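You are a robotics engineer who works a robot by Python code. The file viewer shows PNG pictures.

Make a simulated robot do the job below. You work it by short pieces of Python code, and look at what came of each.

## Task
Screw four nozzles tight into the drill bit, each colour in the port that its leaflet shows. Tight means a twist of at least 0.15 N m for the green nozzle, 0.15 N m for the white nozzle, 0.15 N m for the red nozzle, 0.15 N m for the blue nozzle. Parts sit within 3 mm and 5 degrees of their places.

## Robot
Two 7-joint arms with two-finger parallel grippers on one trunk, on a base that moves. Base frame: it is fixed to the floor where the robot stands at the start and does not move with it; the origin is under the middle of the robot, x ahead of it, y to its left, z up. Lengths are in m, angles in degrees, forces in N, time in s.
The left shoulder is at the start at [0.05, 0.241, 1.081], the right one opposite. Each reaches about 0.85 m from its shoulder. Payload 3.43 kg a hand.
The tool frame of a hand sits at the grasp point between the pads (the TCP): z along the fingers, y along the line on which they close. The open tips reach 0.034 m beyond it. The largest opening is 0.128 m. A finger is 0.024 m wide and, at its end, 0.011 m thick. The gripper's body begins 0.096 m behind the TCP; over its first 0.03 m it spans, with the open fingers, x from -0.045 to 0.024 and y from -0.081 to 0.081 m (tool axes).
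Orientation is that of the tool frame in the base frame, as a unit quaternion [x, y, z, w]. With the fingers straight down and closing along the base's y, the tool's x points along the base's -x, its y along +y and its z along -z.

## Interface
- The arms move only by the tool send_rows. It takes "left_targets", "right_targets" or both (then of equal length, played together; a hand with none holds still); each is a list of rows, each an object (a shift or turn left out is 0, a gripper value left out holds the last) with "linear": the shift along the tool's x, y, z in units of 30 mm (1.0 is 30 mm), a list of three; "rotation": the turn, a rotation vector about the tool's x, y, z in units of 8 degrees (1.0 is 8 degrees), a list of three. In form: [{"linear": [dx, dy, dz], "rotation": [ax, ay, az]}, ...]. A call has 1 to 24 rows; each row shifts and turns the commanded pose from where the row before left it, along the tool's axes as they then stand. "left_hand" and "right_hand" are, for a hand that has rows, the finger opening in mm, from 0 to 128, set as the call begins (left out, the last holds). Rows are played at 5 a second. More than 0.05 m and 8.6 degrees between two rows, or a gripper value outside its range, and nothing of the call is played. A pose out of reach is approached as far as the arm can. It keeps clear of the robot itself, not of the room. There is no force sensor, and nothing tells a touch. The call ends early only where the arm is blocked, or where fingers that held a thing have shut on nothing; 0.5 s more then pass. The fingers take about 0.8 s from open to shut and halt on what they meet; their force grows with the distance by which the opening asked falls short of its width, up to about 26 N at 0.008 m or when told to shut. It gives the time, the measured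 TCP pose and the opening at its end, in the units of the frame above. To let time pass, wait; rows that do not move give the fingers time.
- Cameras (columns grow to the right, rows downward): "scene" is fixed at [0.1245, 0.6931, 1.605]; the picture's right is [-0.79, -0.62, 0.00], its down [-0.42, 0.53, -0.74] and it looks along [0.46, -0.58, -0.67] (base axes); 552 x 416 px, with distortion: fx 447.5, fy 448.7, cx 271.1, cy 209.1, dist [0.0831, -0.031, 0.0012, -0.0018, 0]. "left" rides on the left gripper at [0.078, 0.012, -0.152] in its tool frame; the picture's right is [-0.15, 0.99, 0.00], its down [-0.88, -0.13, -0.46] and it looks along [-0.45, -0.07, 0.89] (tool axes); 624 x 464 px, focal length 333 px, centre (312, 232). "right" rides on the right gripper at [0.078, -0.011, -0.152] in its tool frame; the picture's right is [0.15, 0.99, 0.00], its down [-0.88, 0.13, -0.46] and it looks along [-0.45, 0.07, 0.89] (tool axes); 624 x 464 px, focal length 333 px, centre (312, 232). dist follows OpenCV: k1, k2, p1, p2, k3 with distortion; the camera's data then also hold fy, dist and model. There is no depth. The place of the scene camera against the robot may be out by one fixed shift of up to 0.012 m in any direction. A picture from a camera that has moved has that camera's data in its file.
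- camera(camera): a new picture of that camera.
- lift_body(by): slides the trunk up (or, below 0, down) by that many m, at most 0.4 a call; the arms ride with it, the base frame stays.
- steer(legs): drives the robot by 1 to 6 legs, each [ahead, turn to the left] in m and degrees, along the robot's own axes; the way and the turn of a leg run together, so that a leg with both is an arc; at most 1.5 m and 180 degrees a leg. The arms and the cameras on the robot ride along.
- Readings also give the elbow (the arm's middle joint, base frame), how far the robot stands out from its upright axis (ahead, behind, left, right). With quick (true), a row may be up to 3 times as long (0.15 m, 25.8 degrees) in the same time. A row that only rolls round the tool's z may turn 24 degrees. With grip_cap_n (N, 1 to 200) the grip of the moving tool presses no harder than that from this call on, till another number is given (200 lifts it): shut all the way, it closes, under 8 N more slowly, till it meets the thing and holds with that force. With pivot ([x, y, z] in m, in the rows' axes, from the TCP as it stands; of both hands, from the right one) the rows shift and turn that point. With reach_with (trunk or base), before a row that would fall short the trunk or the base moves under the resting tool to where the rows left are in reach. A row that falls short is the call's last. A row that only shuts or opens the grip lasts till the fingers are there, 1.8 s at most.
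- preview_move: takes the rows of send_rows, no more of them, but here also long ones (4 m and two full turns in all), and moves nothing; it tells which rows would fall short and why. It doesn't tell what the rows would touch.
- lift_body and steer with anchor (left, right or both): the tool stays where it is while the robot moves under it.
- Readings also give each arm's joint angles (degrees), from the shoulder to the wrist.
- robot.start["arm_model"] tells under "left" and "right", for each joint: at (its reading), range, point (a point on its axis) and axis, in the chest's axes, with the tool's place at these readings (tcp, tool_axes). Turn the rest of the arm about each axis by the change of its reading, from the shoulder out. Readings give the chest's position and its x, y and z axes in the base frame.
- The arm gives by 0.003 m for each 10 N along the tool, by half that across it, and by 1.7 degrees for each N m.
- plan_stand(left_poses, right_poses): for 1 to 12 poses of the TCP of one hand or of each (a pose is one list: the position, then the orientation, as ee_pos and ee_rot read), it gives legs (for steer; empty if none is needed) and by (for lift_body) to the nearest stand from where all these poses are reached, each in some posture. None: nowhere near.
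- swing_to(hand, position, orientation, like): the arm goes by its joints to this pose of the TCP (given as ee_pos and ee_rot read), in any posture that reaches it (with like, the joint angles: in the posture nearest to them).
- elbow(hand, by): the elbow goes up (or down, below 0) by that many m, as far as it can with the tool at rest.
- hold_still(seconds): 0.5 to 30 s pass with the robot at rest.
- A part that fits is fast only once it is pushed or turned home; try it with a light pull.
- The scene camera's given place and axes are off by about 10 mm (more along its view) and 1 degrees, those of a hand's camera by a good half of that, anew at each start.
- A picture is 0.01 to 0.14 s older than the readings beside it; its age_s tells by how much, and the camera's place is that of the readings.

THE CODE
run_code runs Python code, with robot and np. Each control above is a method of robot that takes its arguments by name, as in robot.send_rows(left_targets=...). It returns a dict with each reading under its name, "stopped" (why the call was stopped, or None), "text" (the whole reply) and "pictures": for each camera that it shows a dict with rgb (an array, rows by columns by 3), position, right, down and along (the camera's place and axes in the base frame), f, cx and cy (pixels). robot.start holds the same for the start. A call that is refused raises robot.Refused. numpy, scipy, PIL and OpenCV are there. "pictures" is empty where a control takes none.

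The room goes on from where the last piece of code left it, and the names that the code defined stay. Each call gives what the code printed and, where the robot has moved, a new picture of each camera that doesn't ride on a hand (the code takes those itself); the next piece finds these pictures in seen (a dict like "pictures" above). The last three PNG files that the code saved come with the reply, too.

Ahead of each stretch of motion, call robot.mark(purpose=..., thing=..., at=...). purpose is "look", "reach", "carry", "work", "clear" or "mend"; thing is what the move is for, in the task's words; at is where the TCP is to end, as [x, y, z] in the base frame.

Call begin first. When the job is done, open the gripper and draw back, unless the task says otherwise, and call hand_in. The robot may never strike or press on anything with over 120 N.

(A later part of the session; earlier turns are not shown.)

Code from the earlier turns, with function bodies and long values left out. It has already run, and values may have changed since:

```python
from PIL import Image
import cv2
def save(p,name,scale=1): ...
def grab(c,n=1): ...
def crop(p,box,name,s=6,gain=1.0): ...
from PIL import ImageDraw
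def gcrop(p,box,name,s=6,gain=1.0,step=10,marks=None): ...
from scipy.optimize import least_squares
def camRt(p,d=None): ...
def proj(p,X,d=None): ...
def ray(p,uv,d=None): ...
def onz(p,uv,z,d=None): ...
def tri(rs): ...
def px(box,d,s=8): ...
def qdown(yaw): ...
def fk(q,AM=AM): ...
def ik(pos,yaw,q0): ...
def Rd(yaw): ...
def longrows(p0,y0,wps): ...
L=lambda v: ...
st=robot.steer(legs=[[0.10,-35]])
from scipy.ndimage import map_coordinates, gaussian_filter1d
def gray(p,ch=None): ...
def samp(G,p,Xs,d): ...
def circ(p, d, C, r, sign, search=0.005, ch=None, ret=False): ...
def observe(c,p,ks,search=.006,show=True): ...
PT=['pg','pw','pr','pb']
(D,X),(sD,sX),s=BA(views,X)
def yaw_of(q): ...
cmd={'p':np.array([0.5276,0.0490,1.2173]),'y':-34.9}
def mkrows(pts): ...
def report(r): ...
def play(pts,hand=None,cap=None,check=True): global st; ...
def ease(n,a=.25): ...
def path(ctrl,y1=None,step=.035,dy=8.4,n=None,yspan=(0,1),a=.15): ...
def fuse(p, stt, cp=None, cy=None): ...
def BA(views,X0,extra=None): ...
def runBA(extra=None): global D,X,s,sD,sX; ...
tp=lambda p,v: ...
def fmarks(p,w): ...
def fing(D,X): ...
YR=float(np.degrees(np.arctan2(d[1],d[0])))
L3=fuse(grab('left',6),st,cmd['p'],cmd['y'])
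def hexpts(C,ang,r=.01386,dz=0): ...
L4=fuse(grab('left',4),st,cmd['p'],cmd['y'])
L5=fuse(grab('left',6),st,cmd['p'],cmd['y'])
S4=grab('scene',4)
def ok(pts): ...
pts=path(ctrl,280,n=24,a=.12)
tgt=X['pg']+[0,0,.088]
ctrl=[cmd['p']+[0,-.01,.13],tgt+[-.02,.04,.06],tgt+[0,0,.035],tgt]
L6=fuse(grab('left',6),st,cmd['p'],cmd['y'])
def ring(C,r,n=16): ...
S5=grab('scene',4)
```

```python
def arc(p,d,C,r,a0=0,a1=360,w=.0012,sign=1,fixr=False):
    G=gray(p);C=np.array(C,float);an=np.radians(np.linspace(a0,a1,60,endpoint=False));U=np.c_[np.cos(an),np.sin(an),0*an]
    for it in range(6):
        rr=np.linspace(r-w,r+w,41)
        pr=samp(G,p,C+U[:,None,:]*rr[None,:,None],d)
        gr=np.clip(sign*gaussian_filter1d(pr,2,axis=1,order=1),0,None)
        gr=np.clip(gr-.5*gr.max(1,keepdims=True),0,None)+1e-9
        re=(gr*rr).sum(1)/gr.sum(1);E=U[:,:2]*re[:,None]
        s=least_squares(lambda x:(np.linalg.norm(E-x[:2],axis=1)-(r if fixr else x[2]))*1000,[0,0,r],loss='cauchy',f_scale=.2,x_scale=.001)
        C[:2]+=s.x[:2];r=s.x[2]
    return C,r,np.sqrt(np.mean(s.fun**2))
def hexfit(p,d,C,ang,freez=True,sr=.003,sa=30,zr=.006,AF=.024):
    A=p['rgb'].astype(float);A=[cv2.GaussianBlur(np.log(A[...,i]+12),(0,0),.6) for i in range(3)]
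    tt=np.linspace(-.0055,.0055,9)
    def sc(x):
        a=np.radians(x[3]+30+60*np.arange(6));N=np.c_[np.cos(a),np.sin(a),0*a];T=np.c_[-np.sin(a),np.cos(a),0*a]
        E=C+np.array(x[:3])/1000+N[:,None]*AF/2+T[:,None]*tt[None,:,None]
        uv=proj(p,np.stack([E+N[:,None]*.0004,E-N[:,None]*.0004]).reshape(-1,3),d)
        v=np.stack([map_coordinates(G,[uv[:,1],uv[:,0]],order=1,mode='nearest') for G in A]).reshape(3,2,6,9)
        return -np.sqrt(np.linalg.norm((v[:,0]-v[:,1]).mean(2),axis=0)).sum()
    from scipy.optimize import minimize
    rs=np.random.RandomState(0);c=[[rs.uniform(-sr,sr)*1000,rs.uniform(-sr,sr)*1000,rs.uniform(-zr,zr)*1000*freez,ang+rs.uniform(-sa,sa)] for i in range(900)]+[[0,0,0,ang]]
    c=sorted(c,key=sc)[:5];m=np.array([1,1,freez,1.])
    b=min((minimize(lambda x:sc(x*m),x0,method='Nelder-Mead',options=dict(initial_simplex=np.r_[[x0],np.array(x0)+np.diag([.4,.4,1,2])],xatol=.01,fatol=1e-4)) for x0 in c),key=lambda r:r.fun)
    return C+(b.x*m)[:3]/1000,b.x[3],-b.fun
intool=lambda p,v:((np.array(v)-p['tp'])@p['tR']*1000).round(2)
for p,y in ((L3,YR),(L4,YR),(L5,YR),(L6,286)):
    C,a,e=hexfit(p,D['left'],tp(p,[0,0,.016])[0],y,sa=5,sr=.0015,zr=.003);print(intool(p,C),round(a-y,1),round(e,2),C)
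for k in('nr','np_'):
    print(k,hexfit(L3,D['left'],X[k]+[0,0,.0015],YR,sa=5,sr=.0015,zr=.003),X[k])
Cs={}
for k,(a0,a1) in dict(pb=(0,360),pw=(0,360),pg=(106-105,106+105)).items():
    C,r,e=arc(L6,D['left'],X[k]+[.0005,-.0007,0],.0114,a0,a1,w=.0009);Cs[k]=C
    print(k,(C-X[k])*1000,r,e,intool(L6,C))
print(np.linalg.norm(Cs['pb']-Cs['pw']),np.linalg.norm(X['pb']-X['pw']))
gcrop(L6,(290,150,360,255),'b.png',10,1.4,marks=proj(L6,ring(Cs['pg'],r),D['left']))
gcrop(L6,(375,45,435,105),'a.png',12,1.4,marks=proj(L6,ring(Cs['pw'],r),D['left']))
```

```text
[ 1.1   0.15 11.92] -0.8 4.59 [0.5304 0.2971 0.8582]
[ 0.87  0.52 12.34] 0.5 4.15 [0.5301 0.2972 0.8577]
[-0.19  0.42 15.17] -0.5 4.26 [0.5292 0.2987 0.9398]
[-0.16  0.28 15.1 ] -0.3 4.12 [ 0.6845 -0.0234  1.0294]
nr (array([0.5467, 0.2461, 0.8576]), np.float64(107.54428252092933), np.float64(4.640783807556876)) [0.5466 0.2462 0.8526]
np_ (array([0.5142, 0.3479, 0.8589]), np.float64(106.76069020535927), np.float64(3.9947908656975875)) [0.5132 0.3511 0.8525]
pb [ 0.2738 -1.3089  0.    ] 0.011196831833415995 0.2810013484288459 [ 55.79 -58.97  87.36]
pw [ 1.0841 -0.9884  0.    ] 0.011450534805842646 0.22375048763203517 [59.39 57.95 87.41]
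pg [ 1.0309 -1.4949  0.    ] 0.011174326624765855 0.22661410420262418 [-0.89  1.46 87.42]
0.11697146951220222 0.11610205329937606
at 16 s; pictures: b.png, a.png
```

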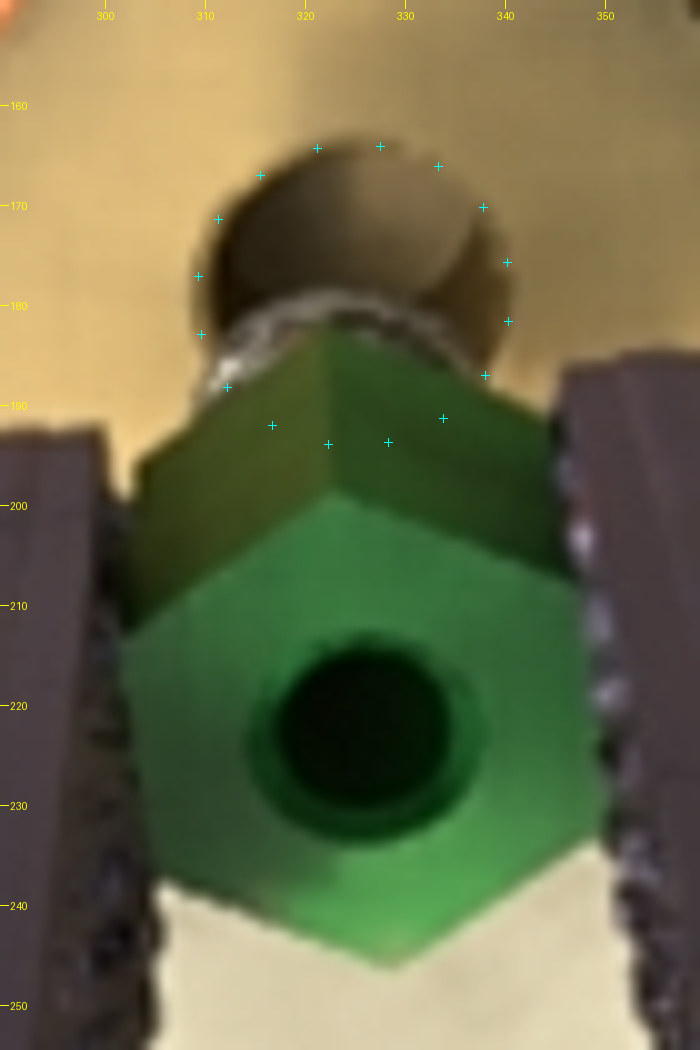

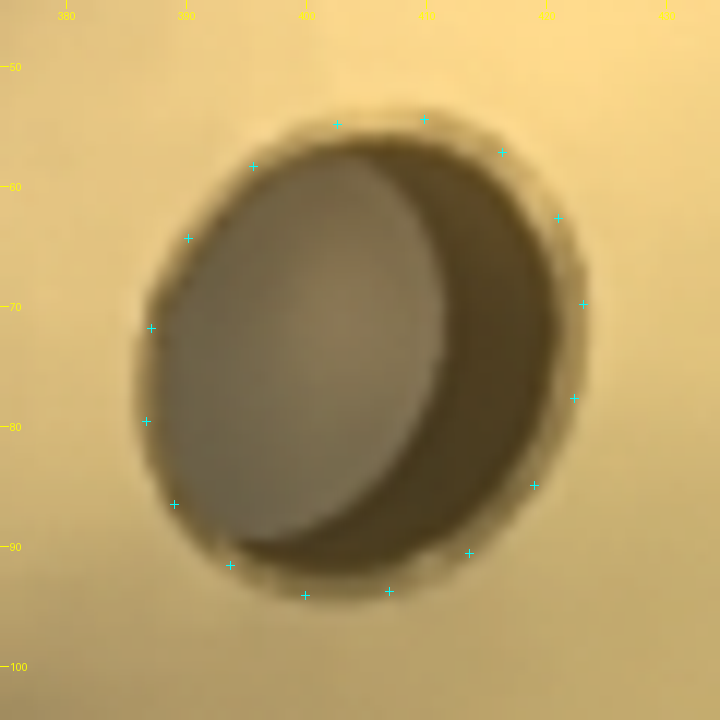

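```python
ZF=0.9587
off=Rd(cmd['y'])@np.array([0.0001,0.0012,0])
tgt=cmd['p']+off;tgt[2]=1.011
robot.mark(purpose='carry',thing='green nozzle',at=[float(a) for a in tgt])
play(path([tgt+[0,0,.025],tgt+[0,0,.015],tgt],290,n=6,a=.45))
def look(n=4): return fuse(grab('left',n),st)
def status(p,ks,ang=None,z0=.015,sa=8):
    C,a,e=hexfit(p,D['left'],tp(p,[0,0,z0])[0],cmd['y'] if ang is None else ang,sa=sa,sr=.002,zr=.004);print(' nozzle',intool(p,C),'ang',round(a-cmd['y'],1),round(e,2),C,'px',proj(p,C,D['left'])[0].round(1))
    o={}
    for k in ks:
        uv=proj(p,X[k],D['left'])[0]
        if not(25<uv[1]<340): continue
        uv,C,r,e=circ(p,D['left'],X[k],.0105,1,.003);o[k]=C
        print('  ',k,uv.round(1),((C-X[k])*1000).round(2),round(r*1000,2),round(e,2))
    return o
L7=look();status(L6,['pb','pw']);status(L7,['pb','pw']);print(L6['tp'],L7['tp'])
gcrop(L7,(270,150,390,270),'a.png',7,1.4)
S5=grab('scene',4);gcrop(S5,(240,125,310,185),'c.png',12,1.6)
```

```text
t 17.8 stopped None pos [0.6848, -0.0228, 1.0099] err mm [-1.1 -0.9 -1.1] yaw 290.0 yawerr -0.37 tilt [-0.09  0.07] grip 0.0234 q [-33.1, 139.1, 31.7, 86.1, -49.4, 82.4, 165.3] chest [0.0938, -0.0288, 1.0818]
diff 4.980142941349838
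 nozzle [-0.16  0.28 15.11] ang -4.3 4.12 [ 0.6845 -0.0235  1.0294] px [326.1 223.2]
   pb [222.4 107.1] [ 0.74 -1.06  0.  ] 10.69 0.27
   pw [404.   75.1] [ 0.62 -1.2   0.  ] 10.91 0.27
 nozzle [-0.43  0.24 15.62] ang -0.0 4.41 [ 0.6855 -0.0231  0.9947] px [326.  223.3]
   pb [209.  107.6] [ 0.01 -0.94  0.  ] 10.71 0.21
   pw [422.5  85.1] [-0.39 -1.19  0.  ] 10.8 0.19
[ 0.6842 -0.0234  1.0445] [ 0.6851 -0.0228  1.0103]
diff 0.8000017419175028
at 18 s; pictures: scene, a.png, c.png
```

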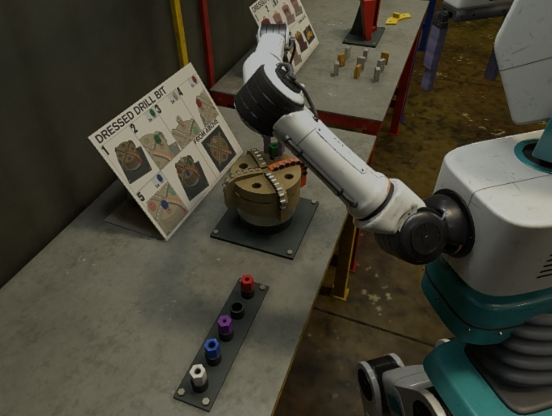

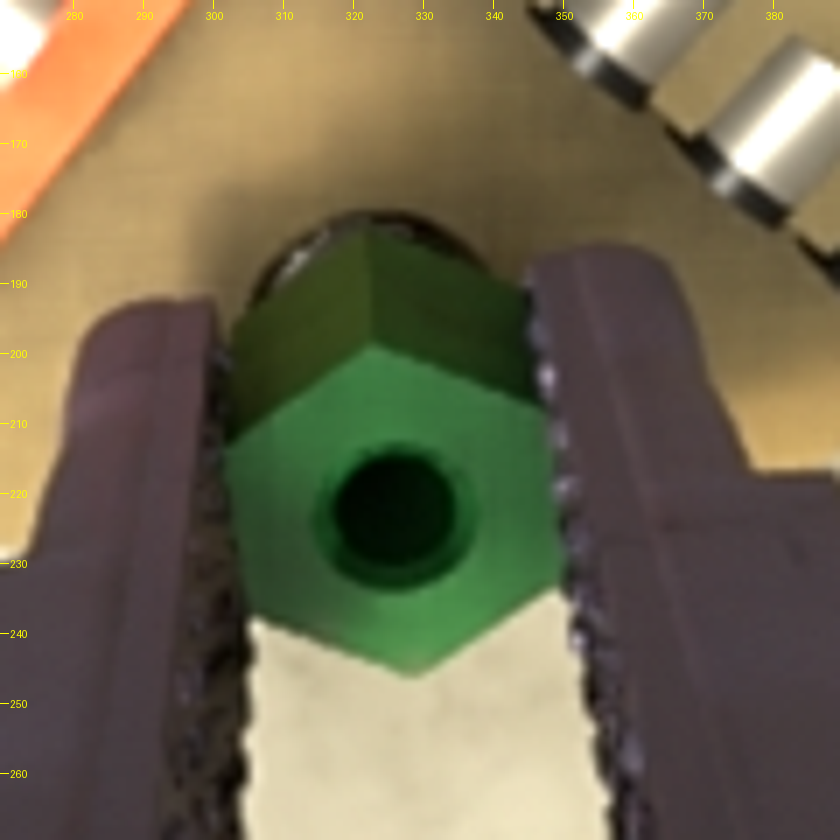

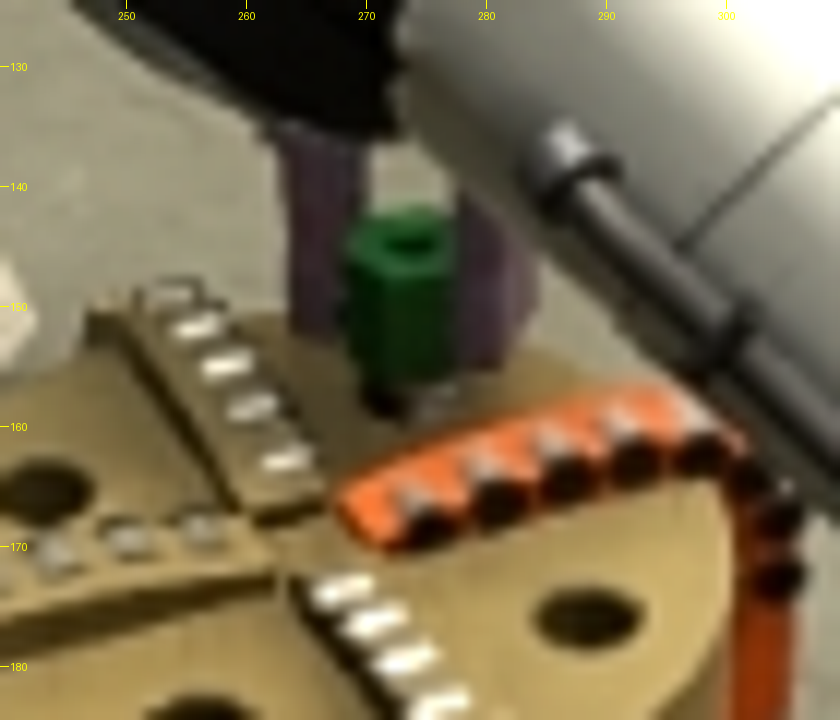

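```python
tgt=cmd['p'].copy();tgt[2]=1.005
robot.mark(purpose='work',thing='green nozzle',at=[float(a) for a in tgt])
play(path([tgt],n=2,a=.45))
L8=look();o=status(L8,['pb','pw']);print(L8['tp'])
def hgt(p,o,a,b): 
    t=camRt(p,D['left'])[1];return (t[2]-X[a][2])*np.linalg.norm(X[a]-X[b])/np.linalg.norm(o[a]-o[b])+X[a][2]-(t[2]-p['tp'][2])
print(hgt(L8,o,'pb','pw'),hgt(L7,status(L7,['pb','pw']),'pb','pw'),hgt(L6,status(L6,['pb','pw']),'pb','pw'))
gcrop(L8,(270,150,390,270),'a.png',7,1.4)
S5=grab('scene',4);gcrop(S5,(240,125,310,185),'c.png',12,1.6)
```

```text
t 18.3 stopped None pos [0.6855, -0.0231, 1.0077] err mm [-0.4 -1.2  2.7] yaw 290.0 yawerr -0.37 tilt [0. 0.] grip 0.0234 q [-33.1, 139.0, 31.5, 86.5, -49.6, 81.9, 165.5] chest [0.0933, -0.0288, 1.082]
diff 5.43111161766873
 nozzle [-0.15  0.24 15.24] ang -1.0 4.42 [ 0.6851 -0.0229  0.9926] px [326.  223.1]
   pb [209.  108.9] [ 0.52 -1.24  0.  ] 10.79 0.2
   pw [425.2  86.1] [ 0.14 -1.38  0.  ] 10.8 0.25
[ 0.6848 -0.0228  1.0078]
 nozzle [-0.43  0.24 15.62] ang -0.0 4.41 [ 0.6855 -0.0231  0.9947] px [326.  223.3]
   pb [209.  107.6] [ 0.01 -0.94  0.  ] 10.71 0.21
   pw [422.5  85.1] [-0.39 -1.19  0.  ] 10.8 0.19
 nozzle [-0.16  0.28 15.11] ang -4.3 4.12 [ 0.6845 -0.0235  1.0294] px [326.1 223.2]
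   pb [222.4 107.1] [ 0.74 -1.06  0.  ] 10.69 0.27
   pw [404.   75.1] [ 0.62 -1.2   0.  ] 10.91 0.27
1.008479584020967 1.011060147725435 1.044784817479922
diff 0.7980348267372724
at 18 s; pictures: scene, a.png, c.png
```

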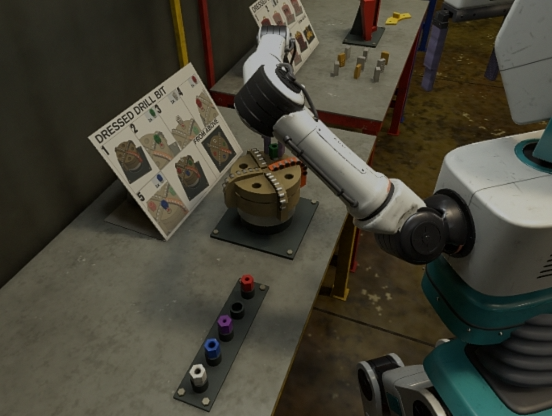

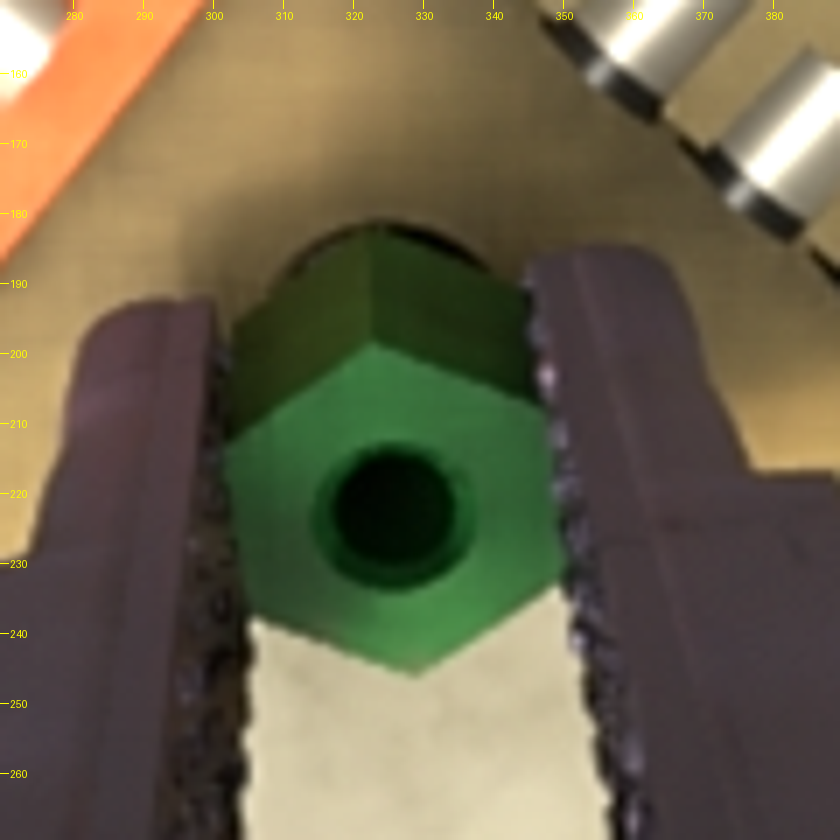

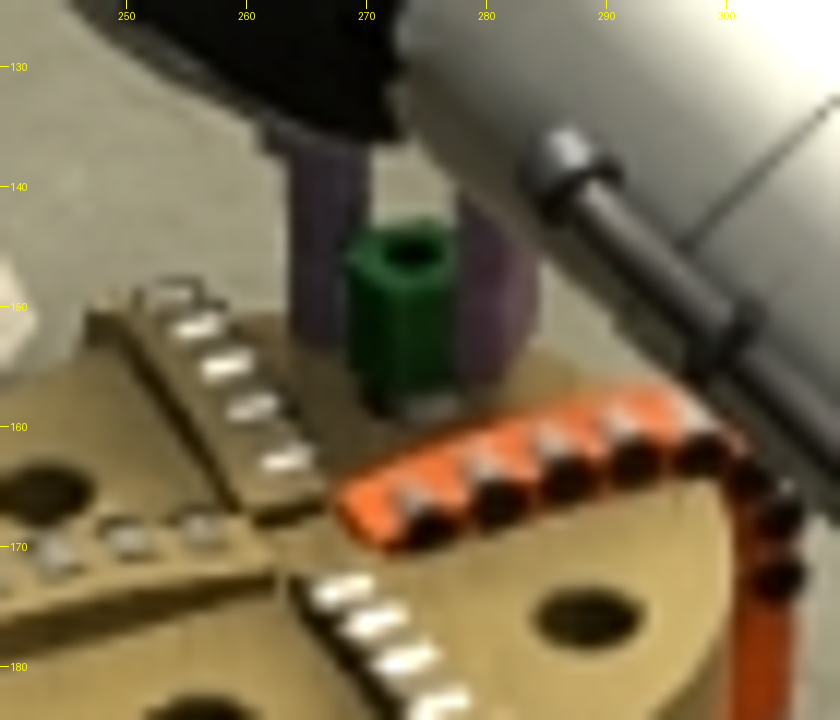

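```python
def roll(y1,dz=0,dy=22,a=.15,n=None):
    if n is None: n=int(max(1,np.ceil(abs(y1-cmd['y'])/dy/(1-a))))
    return [(cmd['p']+[0,0,dz*e],cmd['y']+(y1-cmd['y'])*float(e)) for e in ease(n,a)]
robot.mark(purpose='work',thing='green nozzle',at=[float(a) for a in cmd['p']+[0,0,-.001]])
try: play(roll(110,-.001))
except robot.Refused as e:
    print(e); play(roll(110))
L9=look();o=status(L9,['pb','pw','pr']);print(L9['tp'])
save(L9,'b.png',2)
gcrop(L9,(270,150,390,270),'a.png',7,1.4)
S5=grab('scene',4);gcrop(S5,(240,125,310,185),'c.png',12,1.6)
```

```text
t 20.7 stopped None pos [0.6845, -0.0217, 1.0073] err mm [-1.4  0.2  3.3] yaw 110.0 yawerr -0.05 tilt [-0.07 -0.09] grip 0.0234 q [-47.0, 128.9, 56.6, 86.6, -64.7, 93.7, -6.5] chest [0.0935, -0.0289, 1.0812]
diff 8.07488763631005
 nozzle [-0.06  0.4  15.19] ang 0.1 3.27 [ 0.6846 -0.022   0.992 ] px [326.3 222.9]
   pb [416.5 270.9] [-0.58  0.81  0.  ] 9.89 0.75
   pw [246.9 282.6] [0.6  0.75 0.  ] 9.87 1.08
   pr [335.5 339.2] [0.  1.4 0. ] 10.12 0.23
[ 0.685  -0.0219  1.0072]
diff 0.7976414437012264
at 21 s; pictures: scene, b.png, a.png, c.png
```

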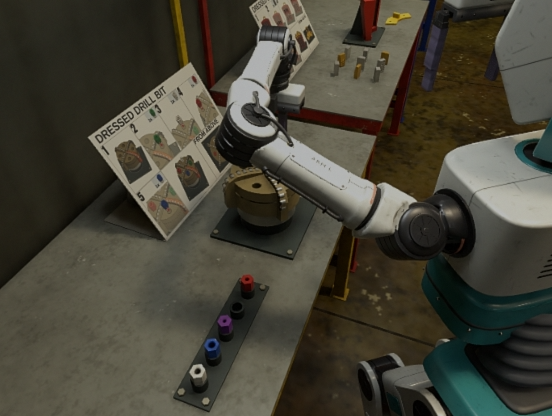

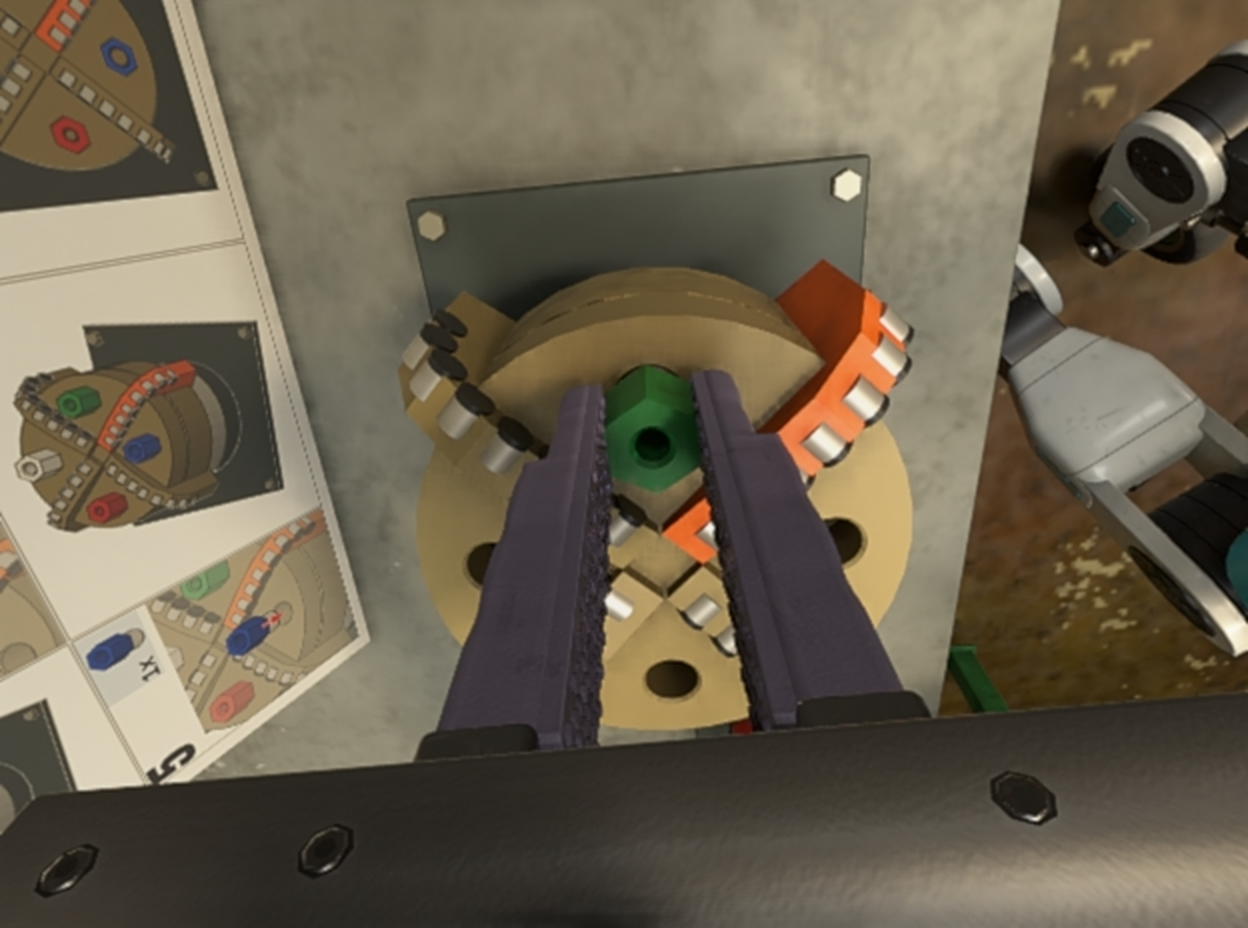

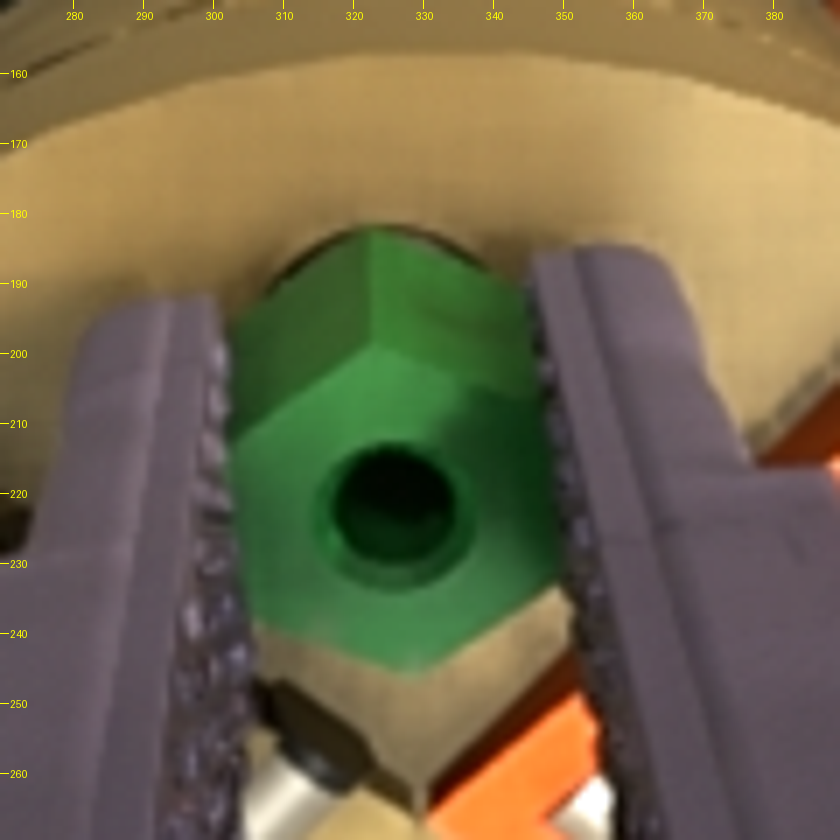

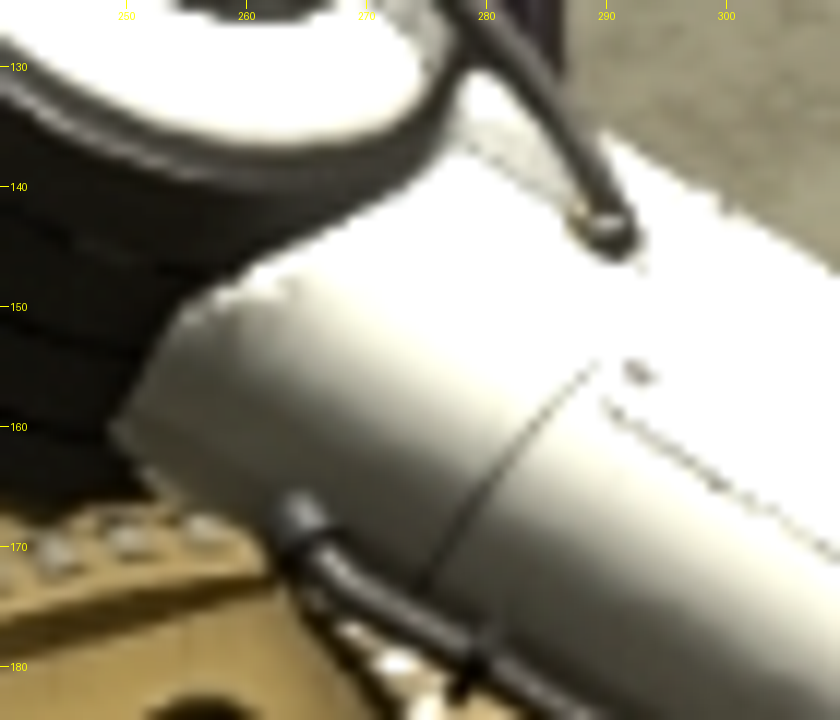

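```python
robot.mark(purpose='work',thing='green nozzle',at=[float(a) for a in cmd['p']])
play(roll(-44,-.0003))
L10=look();o=status(L10,['pb','pw','pr']);print(L10['tp'])
CB=np.mean([X[k] for k in PT],0);CB[2]=ZF
def rim(p,r=.085):
    A=p['rgb'].astype(float);d=D['left'];C=CB.copy()
    an=np.radians(np.concatenate([17.6+90*i+np.linspace(-30,30,40) for i in range(4)]));U=np.c_[np.cos(an),np.sin(an),0*an]
    for w in (.004,.002,.0012):
        rr=np.linspace(r-w,r+w,41);Pt=C+U[:,None,:]*rr[None,:,None]
        pr=np.stack([samp(A[...,i],p,Pt,d) for i in range(3)])
        uv=proj(p,C+U*r,d);inn=np.stack([samp(A[...,i],p,C+U*(r-.004),d) for i in range(3)]);out=np.stack([samp(A[...,i],p,C+U*(r+.003),d) for i in range(3)])
        m=(uv[:,0]>5)&(uv[:,0]<618)&(uv[:,1]>5)&(uv[:,1]<365)&(inn[0]>1.35*inn[2])&(inn[1]>1.2*inn[2])&(out[1]>out[2])
        gr=np.linalg.norm(gaussian_filter1d(pr,2,axis=2,order=1),axis=0)
        gr=np.clip(gr-.5*gr.max(1,keepdims=True),0,None)+1e-9
        re=(gr*rr).sum(1)/gr.sum(1);E=(U[:,:2]*re[:,None])[m]
        s=least_squares(lambda x:(np.linalg.norm(E-x[:2],axis=1)-x[2])*1000,[0,0,r],loss='cauchy',f_scale=.15,x_scale=.001)
        C[:2]+=s.x[:2];r=s.x[2]
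    t=camRt(p,d)[1];k=.085/r;Ct=t+(C-t)*k
    return p['tp']+(CB-Ct),round(r*1000,2),int(m.sum()),round(float(np.median(np.abs(s.fun))),2)
for p in (L6,L7,L8,L9,L10): print(rim(p),p['tp'])
save(L10,'b.png',2)
gcrop(L10,(270,150,390,270),'a.png',7,1.4)
```

```text
t 22.9 stopped None pos [0.6842, -0.0223, 1.006] err mm [-1.7 -0.4  2.3] yaw -44.0 yawerr 0.06 tilt [-0.06  0.15] grip 0.0234 q [-49.4, 128.2, 60.1, 86.6, -66.4, 95.2, -159.7] chest [0.0935, -0.0287, 1.0816]
diff 3.7672586483200705
 nozzle [-0.19  0.27 15.3 ] ang -0.6 4.23 [ 0.6844 -0.0224  0.9911] px [326.  223.1]
   pb [260.5  61.3] [ 0.04 -0.34  0.  ] 10.96 0.26
   pw [458.5 143.8] [-0.27 -0.7   0.  ] 10.65 0.25
[ 0.6841 -0.0225  1.0063]
(array([ 0.6836, -0.0224,  1.048 ]), np.float64(83.71), 88, 0.07) [ 0.6842 -0.0234  1.0445]
(array([ 0.6852, -0.0218,  1.0134]), np.float64(83.63), 82, 0.06) [ 0.6851 -0.0228  1.0103]
(array([ 0.6844, -0.0216,  1.011 ]), np.float64(83.57), 81, 0.07) [ 0.6848 -0.0228  1.0078]
(array([ 0.6856, -0.0245,  1.0097]), np.float64(83.86), 139, 0.1) [ 0.685  -0.0219  1.0072]
(array([ 0.6838, -0.0222,  1.009 ]), np.float64(83.8), 79, 0.08) [ 0.6841 -0.0225  1.0063]
at 23 s; pictures: scene, b.png, a.png
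```

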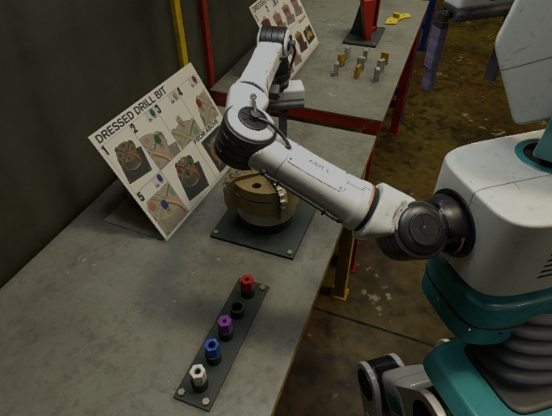

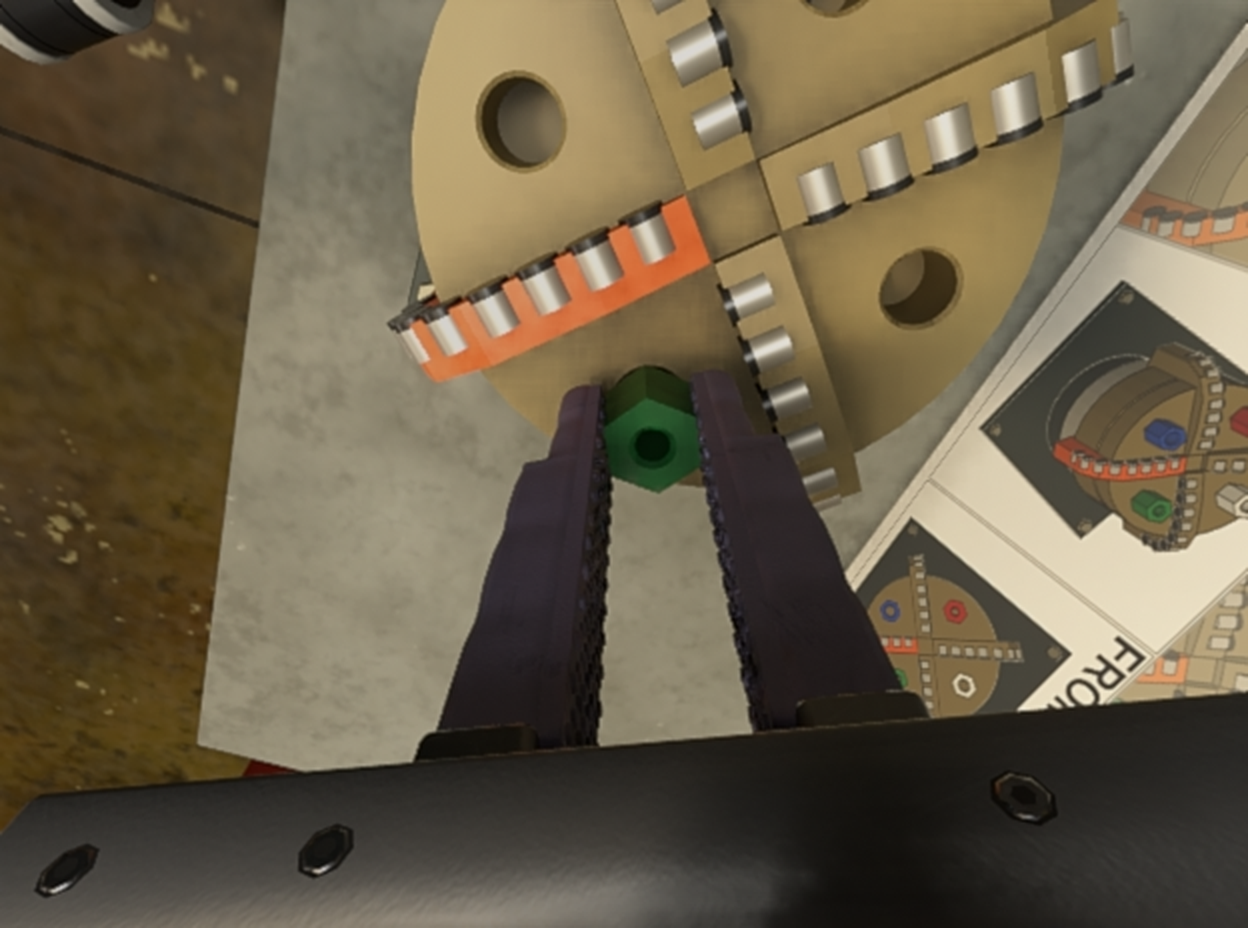

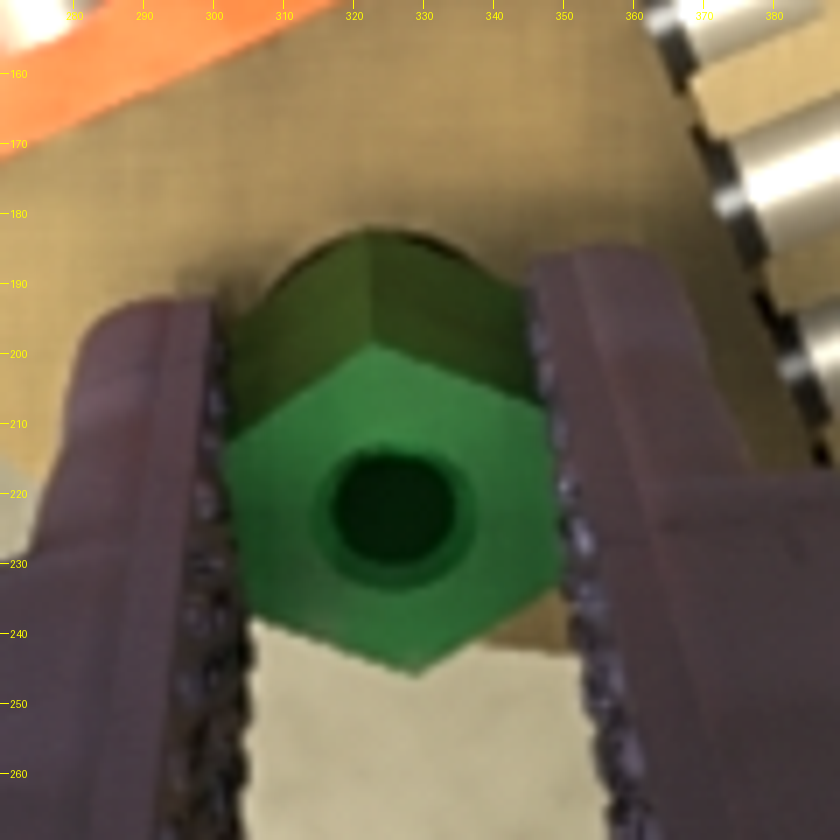

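```python
def ortho(p,z,C=CB,h=.1,res=.0002):
    g=np.arange(-h,h,res);a=np.radians(17.6);ex=np.array([np.cos(a),np.sin(a),0]);ey=np.array([-np.sin(a),np.cos(a),0])
    Pt=np.array([C[0],C[1],z])-g[:,None,None]*ex-g[None,:,None]*ey
    uv=proj(p,Pt.reshape(-1,3),D['left']).reshape(len(g),len(g),2).astype(np.float32)
    return cv2.remap(p['rgb'],uv[...,0],uv[...,1],cv2.INTER_CUBIC)
# cutter centres (2x picture coords) in L6, L10, L9
def T(*a): return tri([ray(p,np.array(u)/2-.5,D['left']) for p,u in a])
pts={'o1':T((L6,(575,238)),(L10,(652,236))),'o3':T((L6,(524,320)),(L10,(546,286)),(L9,(826,445))),'o4':T((L6,(499,356)),(L10,(494,312)),(L9,(865,403))),'o5':T((L6,(477,388)),(L10,(446,332)),(L9,(890,360))),
 'c3':T((L6,(748,297)),(L10,(789,397)),(L9,(507,450))),'c4':T((L6,(785,325)),(L10,(805,443)),(L9,(507,450))),'c5':T((L6,(818,348)),(L10,(820,482)),(L9,(465,412)))}
for k,v in pts.items(): print(k,v,'h',round((v[2]-ZF)*1000,1),'d',round(np.linalg.norm((v-X['pg'])[:2])*1000,1))
im=Image.fromarray(ortho(L10,ZF+.012,C=X['pg'],h=.07,res=.00014));dr=ImageDraw.Draw(im)
for r in (26,30,32): rr=r/.14;dr.ellipse([500-rr,500-rr,500+rr,500+rr],outline='cyan')
im.save('a.png')
```

```text
o1 [0.6546 0.0144 0.9608] h 2.1 d 47.5
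o3 [ 0.6366 -0.0164  0.9615] h 2.8 d 48.6
o4 [ 0.6291 -0.0316  0.9595] h 0.8 d 56.4
o5 [ 0.6224 -0.0461  0.9549] h -3.8 d 66.7
c3 [0.7193 0.004  0.9561] h -2.6 d 43.4
c4 [ 0.7248 -0.0013  0.9707] h 12.0 d 45.2
c5 [ 0.7392 -0.0085  0.9666] h 7.9 d 56.1
at 23 s; pictures: a.png
```

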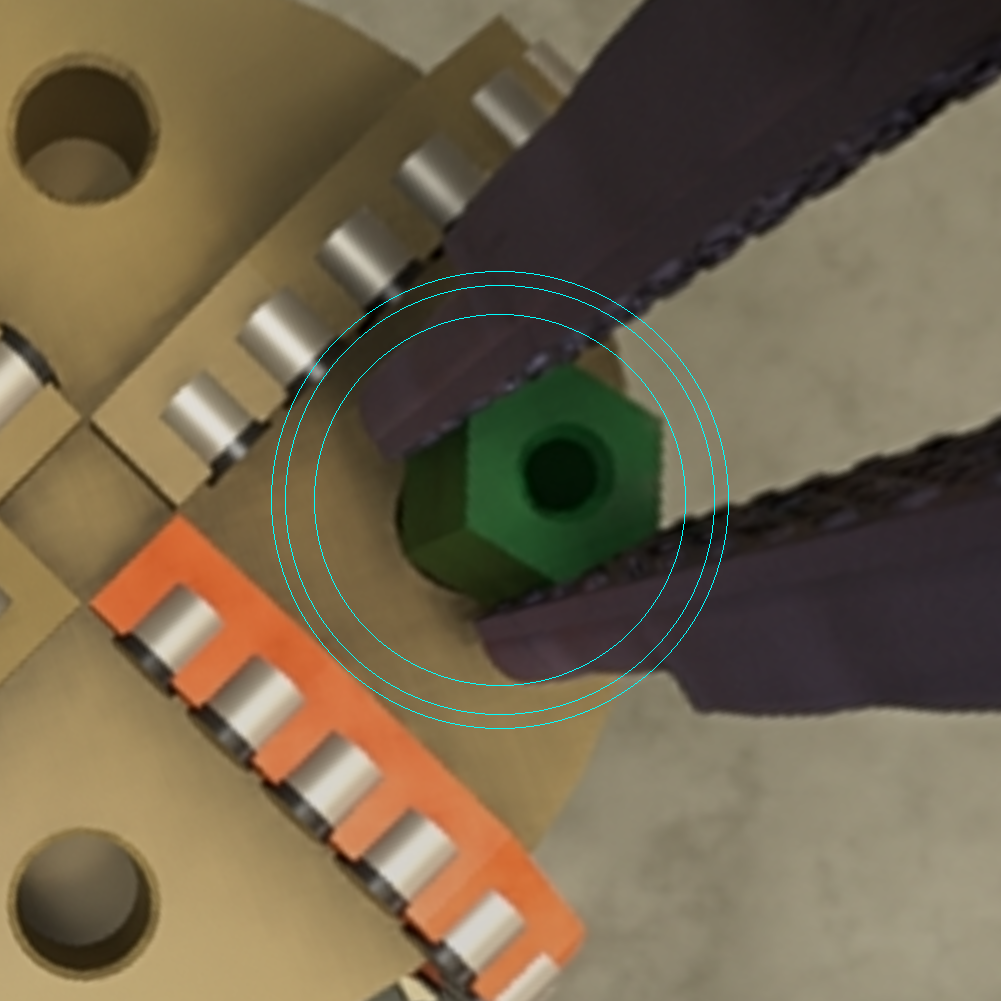

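```python
robot.mark(purpose='work',thing='green nozzle',at=[float(a) for a in [cmd['p'][0],cmd['p'][1],1.0095]])
tgt=cmd['p'].copy();tgt[2]=1.0095
play(path([tgt],n=2,a=.45))
La=look();print(rim(La));status(La,[])
if rim(La)[0][2]<1.0102:
    play([(cmd['p'],cmd['y'])]+roll(256,.0005,dy=23.5,a=.1),hand=34)
    Lb=look();print(rim(Lb));status(Lb,[],z0=.018,sa=30)
    gcrop(Lb,(250,140,410,280),'a.png',6,1.4)
```

```text
t 23.5 stopped None pos [0.6842, -0.0223, 1.006] err mm [-1.7 -0.4 -3.5] yaw -44.0 yawerr 0.06 tilt [-0.11  0.04] grip 0.0234 q [-49.2, 128.2, 60.0, 86.7, -66.3, 95.2, -159.6] chest [0.0941, -0.0294, 1.081]
diff 11.223635978485117
(array([ 0.6838, -0.0221,  1.0091]), np.float64(83.77), 78, 0.09)
 nozzle [-0.19  0.27 15.31] ang -0.6 4.23 [ 0.6844 -0.0225  0.9911] px [326.  223.1]
t 27.8 stopped None pos [0.6848, -0.0224, 1.0089] err mm [-1.1 -0.5 -1.1] yaw 256.0 yawerr 0.03 tilt [0. 0.] grip 0.0345 q [-34.3, 137.4, 34.6, 86.4, -51.8, 83.7, 133.1] chest [0.0939, -0.0288, 1.081]
diff 1.0959489205717654
(array([ 0.6859, -0.0215,  1.0124]), np.float64(83.64), 90, 0.09)
 nozzle [-0.12 -0.22 18.22] ang 0.3 4.45 [ 0.6852 -0.0224  0.9911] px [324.9 220.7]
at 28 s; pictures: scene, a.png
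```

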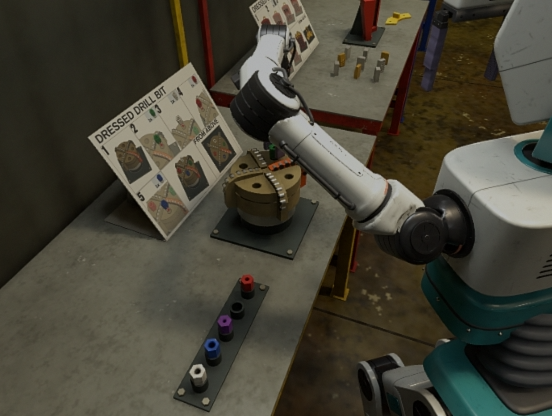

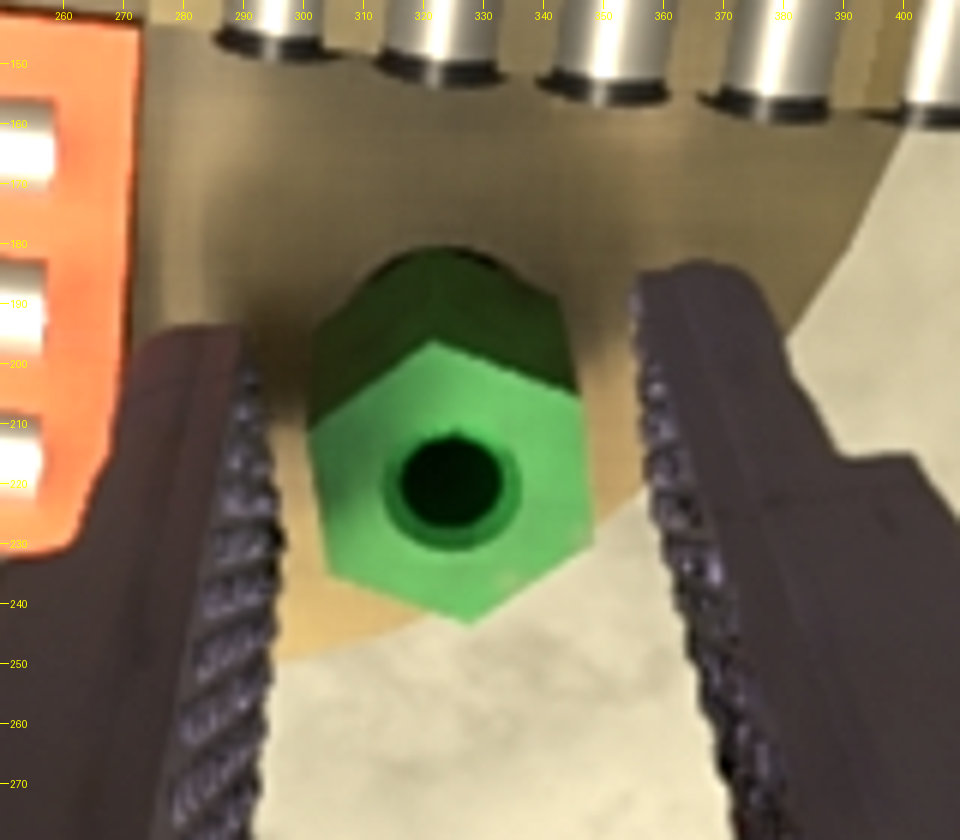

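```python
C,a,e=hexfit(Lb,D['left'],tp(Lb,[0,0,.018])[0],cmd['y'],sa=4)
for h in (.022,.024,.026,.028): print(h,proj(Lb,hexpts(C,a,dz=-h),D['left']).round(1)[2:5].ravel())
for h in (.02,.024,.028): print(h,proj(L6,ring(Cs['pw']+[0,0,.0015-h],.010,64),D['left'])[:,0].max())
gcrop(L9,(0,170,110,350),'b.png',6,1.3)
RIM0=.0030
def top(p,z0=.018,sa=8):
    C,a,e=hexfit(p,D['left'],tp(p,[0,0,z0])[0],cmd['y'],sa=sa,sr=.002,zr=.004);r=rim(p)
    print('   in tool',intool(p,C),'ang',round(a-cmd['y'],1),'fit',round(e,2),'| tcp z by rim',round(r[0][2]-RIM0,4),r[2:],'read',p['tp'][2].round(4),'| top above face',round((r[0][2]-RIM0-ZF)*1000-intool(p,C)[2],1))
    return a-cmd['y'],intool(p,C)
top(Lb)
robot.mark(purpose='work',thing='green nozzle',at=[float(a) for a in cmd['p']+[0,0,-.002]])
play([(cmd['p'],cmd['y'])]+roll(106,-.0012),hand=0,cap=15)
Lc=look();a,_=top(Lc,sa=30)
if abs(a)<2 and st['left_grip_width']<.0245:
    play(roll(-44,-.001))
    Lc=look();top(Lc,sa=30)
gcrop(Lc,(250,140,410,280),'a.png',6,1.4)
```

```text
0.022 [343.3 190.7 321.  181.9 301.8 196. ]
0.024 [343.1 189.5 320.9 180.8 302.  194.7]
0.026 [342.8 188.3 320.9 179.6 302.1 193.5]
0.028 [342.6 187.1 320.8 178.5 302.2 192.3]
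0.02 413.4081760529476
0.024 411.85865405469883
0.028 410.35743711398675
   in tool [-0.13 -0.22 18.23] ang 0.3 fit 4.45 | tcp z by rim 1.0094 (90, 0.09) read 1.0093 | top above face 32.5
t 31.1 stopped None pos [0.685, -0.0228, 1.0095] err mm [-0.9 -0.9  0.7] yaw 106.0 yawerr -0.47 tilt [-0.07 -0.09] grip 0.0238 q [-45.7, 129.7, 54.7, 86.2, -63.5, 93.2, -11.5] chest [0.0936, -0.029, 1.0815]
diff 1.7922307876510464
   in tool [ 0.55  0.49 17.58] ang 2.2 fit 3.44 | tcp z by rim 1.0086 (137, 0.08) read 1.009 | top above face 32.3
at 31 s; pictures: scene, b.png, a.png
```

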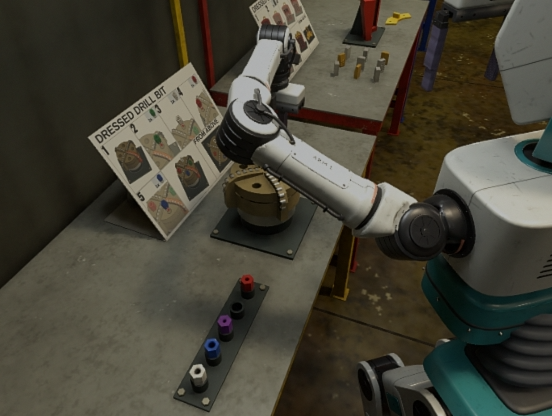

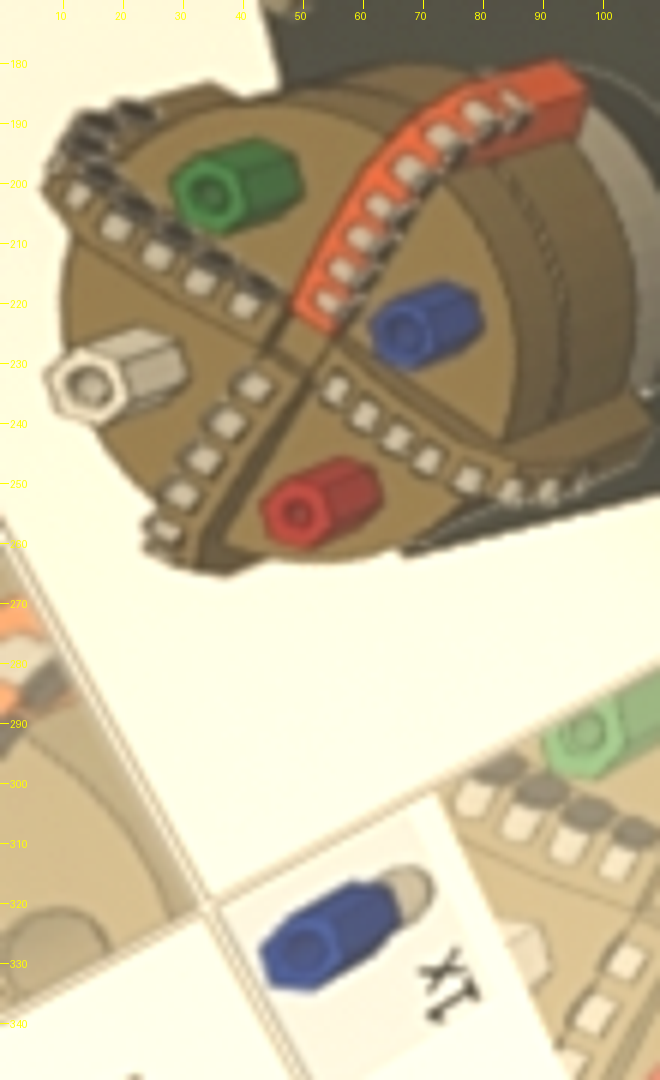

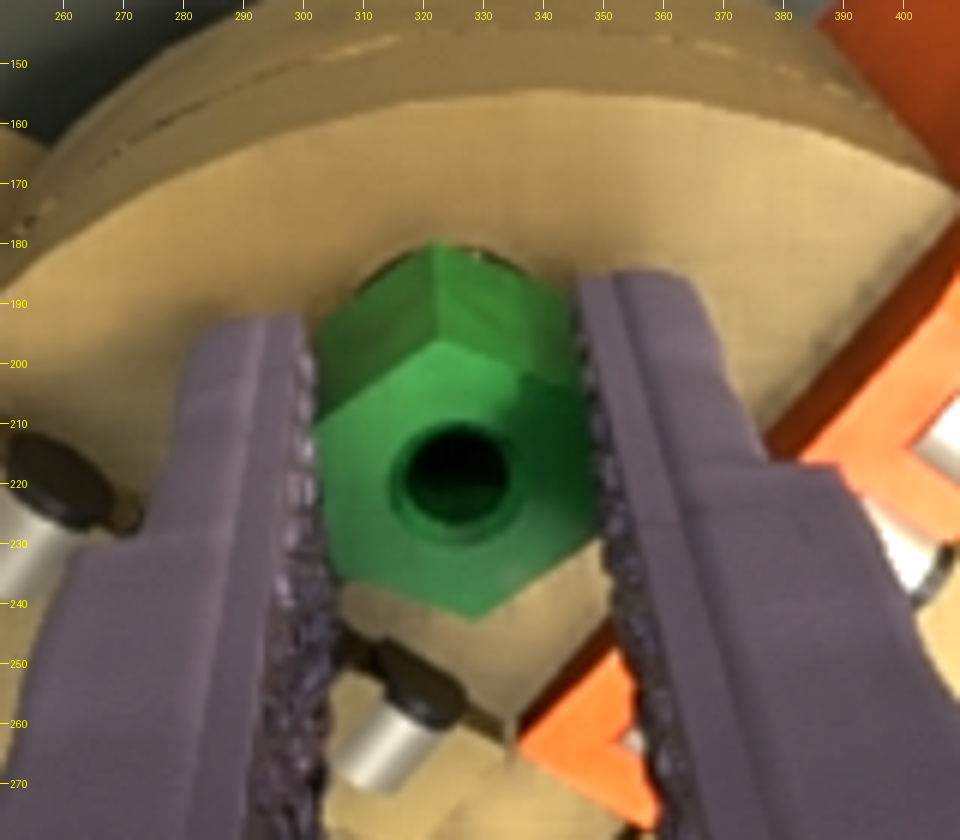

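```python
robot.mark(purpose='work',thing='green nozzle',at=[float(a) for a in cmd['p']+[0,0,-.001]])
play(roll(-44,-.0003))
Lc=look();a,_=top(Lc,sa=30)
gcrop(Lc,(250,140,410,280),'a.png',6,1.4)
if abs(a)<3 and st['left_grip_width']<.0245:
    def windback(y1,z1,w=34):
        dz=z1-cmd['p'][2];pts=roll(y1,0,dy=23.5,a=.1)
        pts=[(p+[0,0,dz*min(1,(i+1)/(3 if dz>0 else len(pts)))],y) for i,(p,y) in enumerate(pts)]
        try: play([(cmd['p'],cmd['y'])]+pts,hand=w)
        except robot.Refused as e:
            print(e);play([(cmd['p'],cmd['y'])]+roll(y1,dz,dy=23.5,a=.1),hand=w)
    windback(256,1.0098)
    Lb=look();top(Lb,z0=.02,sa=30)
    gcrop(Lb,(250,140,410,280),'b.png',6,1.4)
```

```text
t 33.3 stopped None pos [0.6847, -0.0228, 1.0092] err mm [-1.2 -0.9  0.7] yaw -44.0 yawerr -0.16 tilt [-0.04 -0.11] grip 0.0238 q [-48.7, 128.4, 59.4, 86.5, -65.9, 95.1, -160.1] chest [0.0932, -0.0295, 1.0809]
diff 13.078639616489832
   in tool [-0.31  0.15 19.24] ang -1.0 fit 4.14 | tcp z by rim 1.008 (79, 0.07) read 1.0091 | top above face 30.1
t 37.3 stopped None pos [0.6859, -0.0224, 1.0095] err mm [-0.  -0.5 -0.3] yaw 256.0 yawerr -0.06 tilt [0.18 0.14] grip 0.0337 q [-34.6, 137.3, 34.9, 86.2, -52.0, 83.9, 133.1] chest [0.0927, -0.0294, 1.08]
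diff 15.433109066460359
   in tool [-0.11 -0.52 19.44] ang -1.3 fit 4.41 | tcp z by rim 1.0093 (92, 0.11) read 1.0097 | top above face 31.1
at 37 s; pictures: scene, a.png, b.png
```

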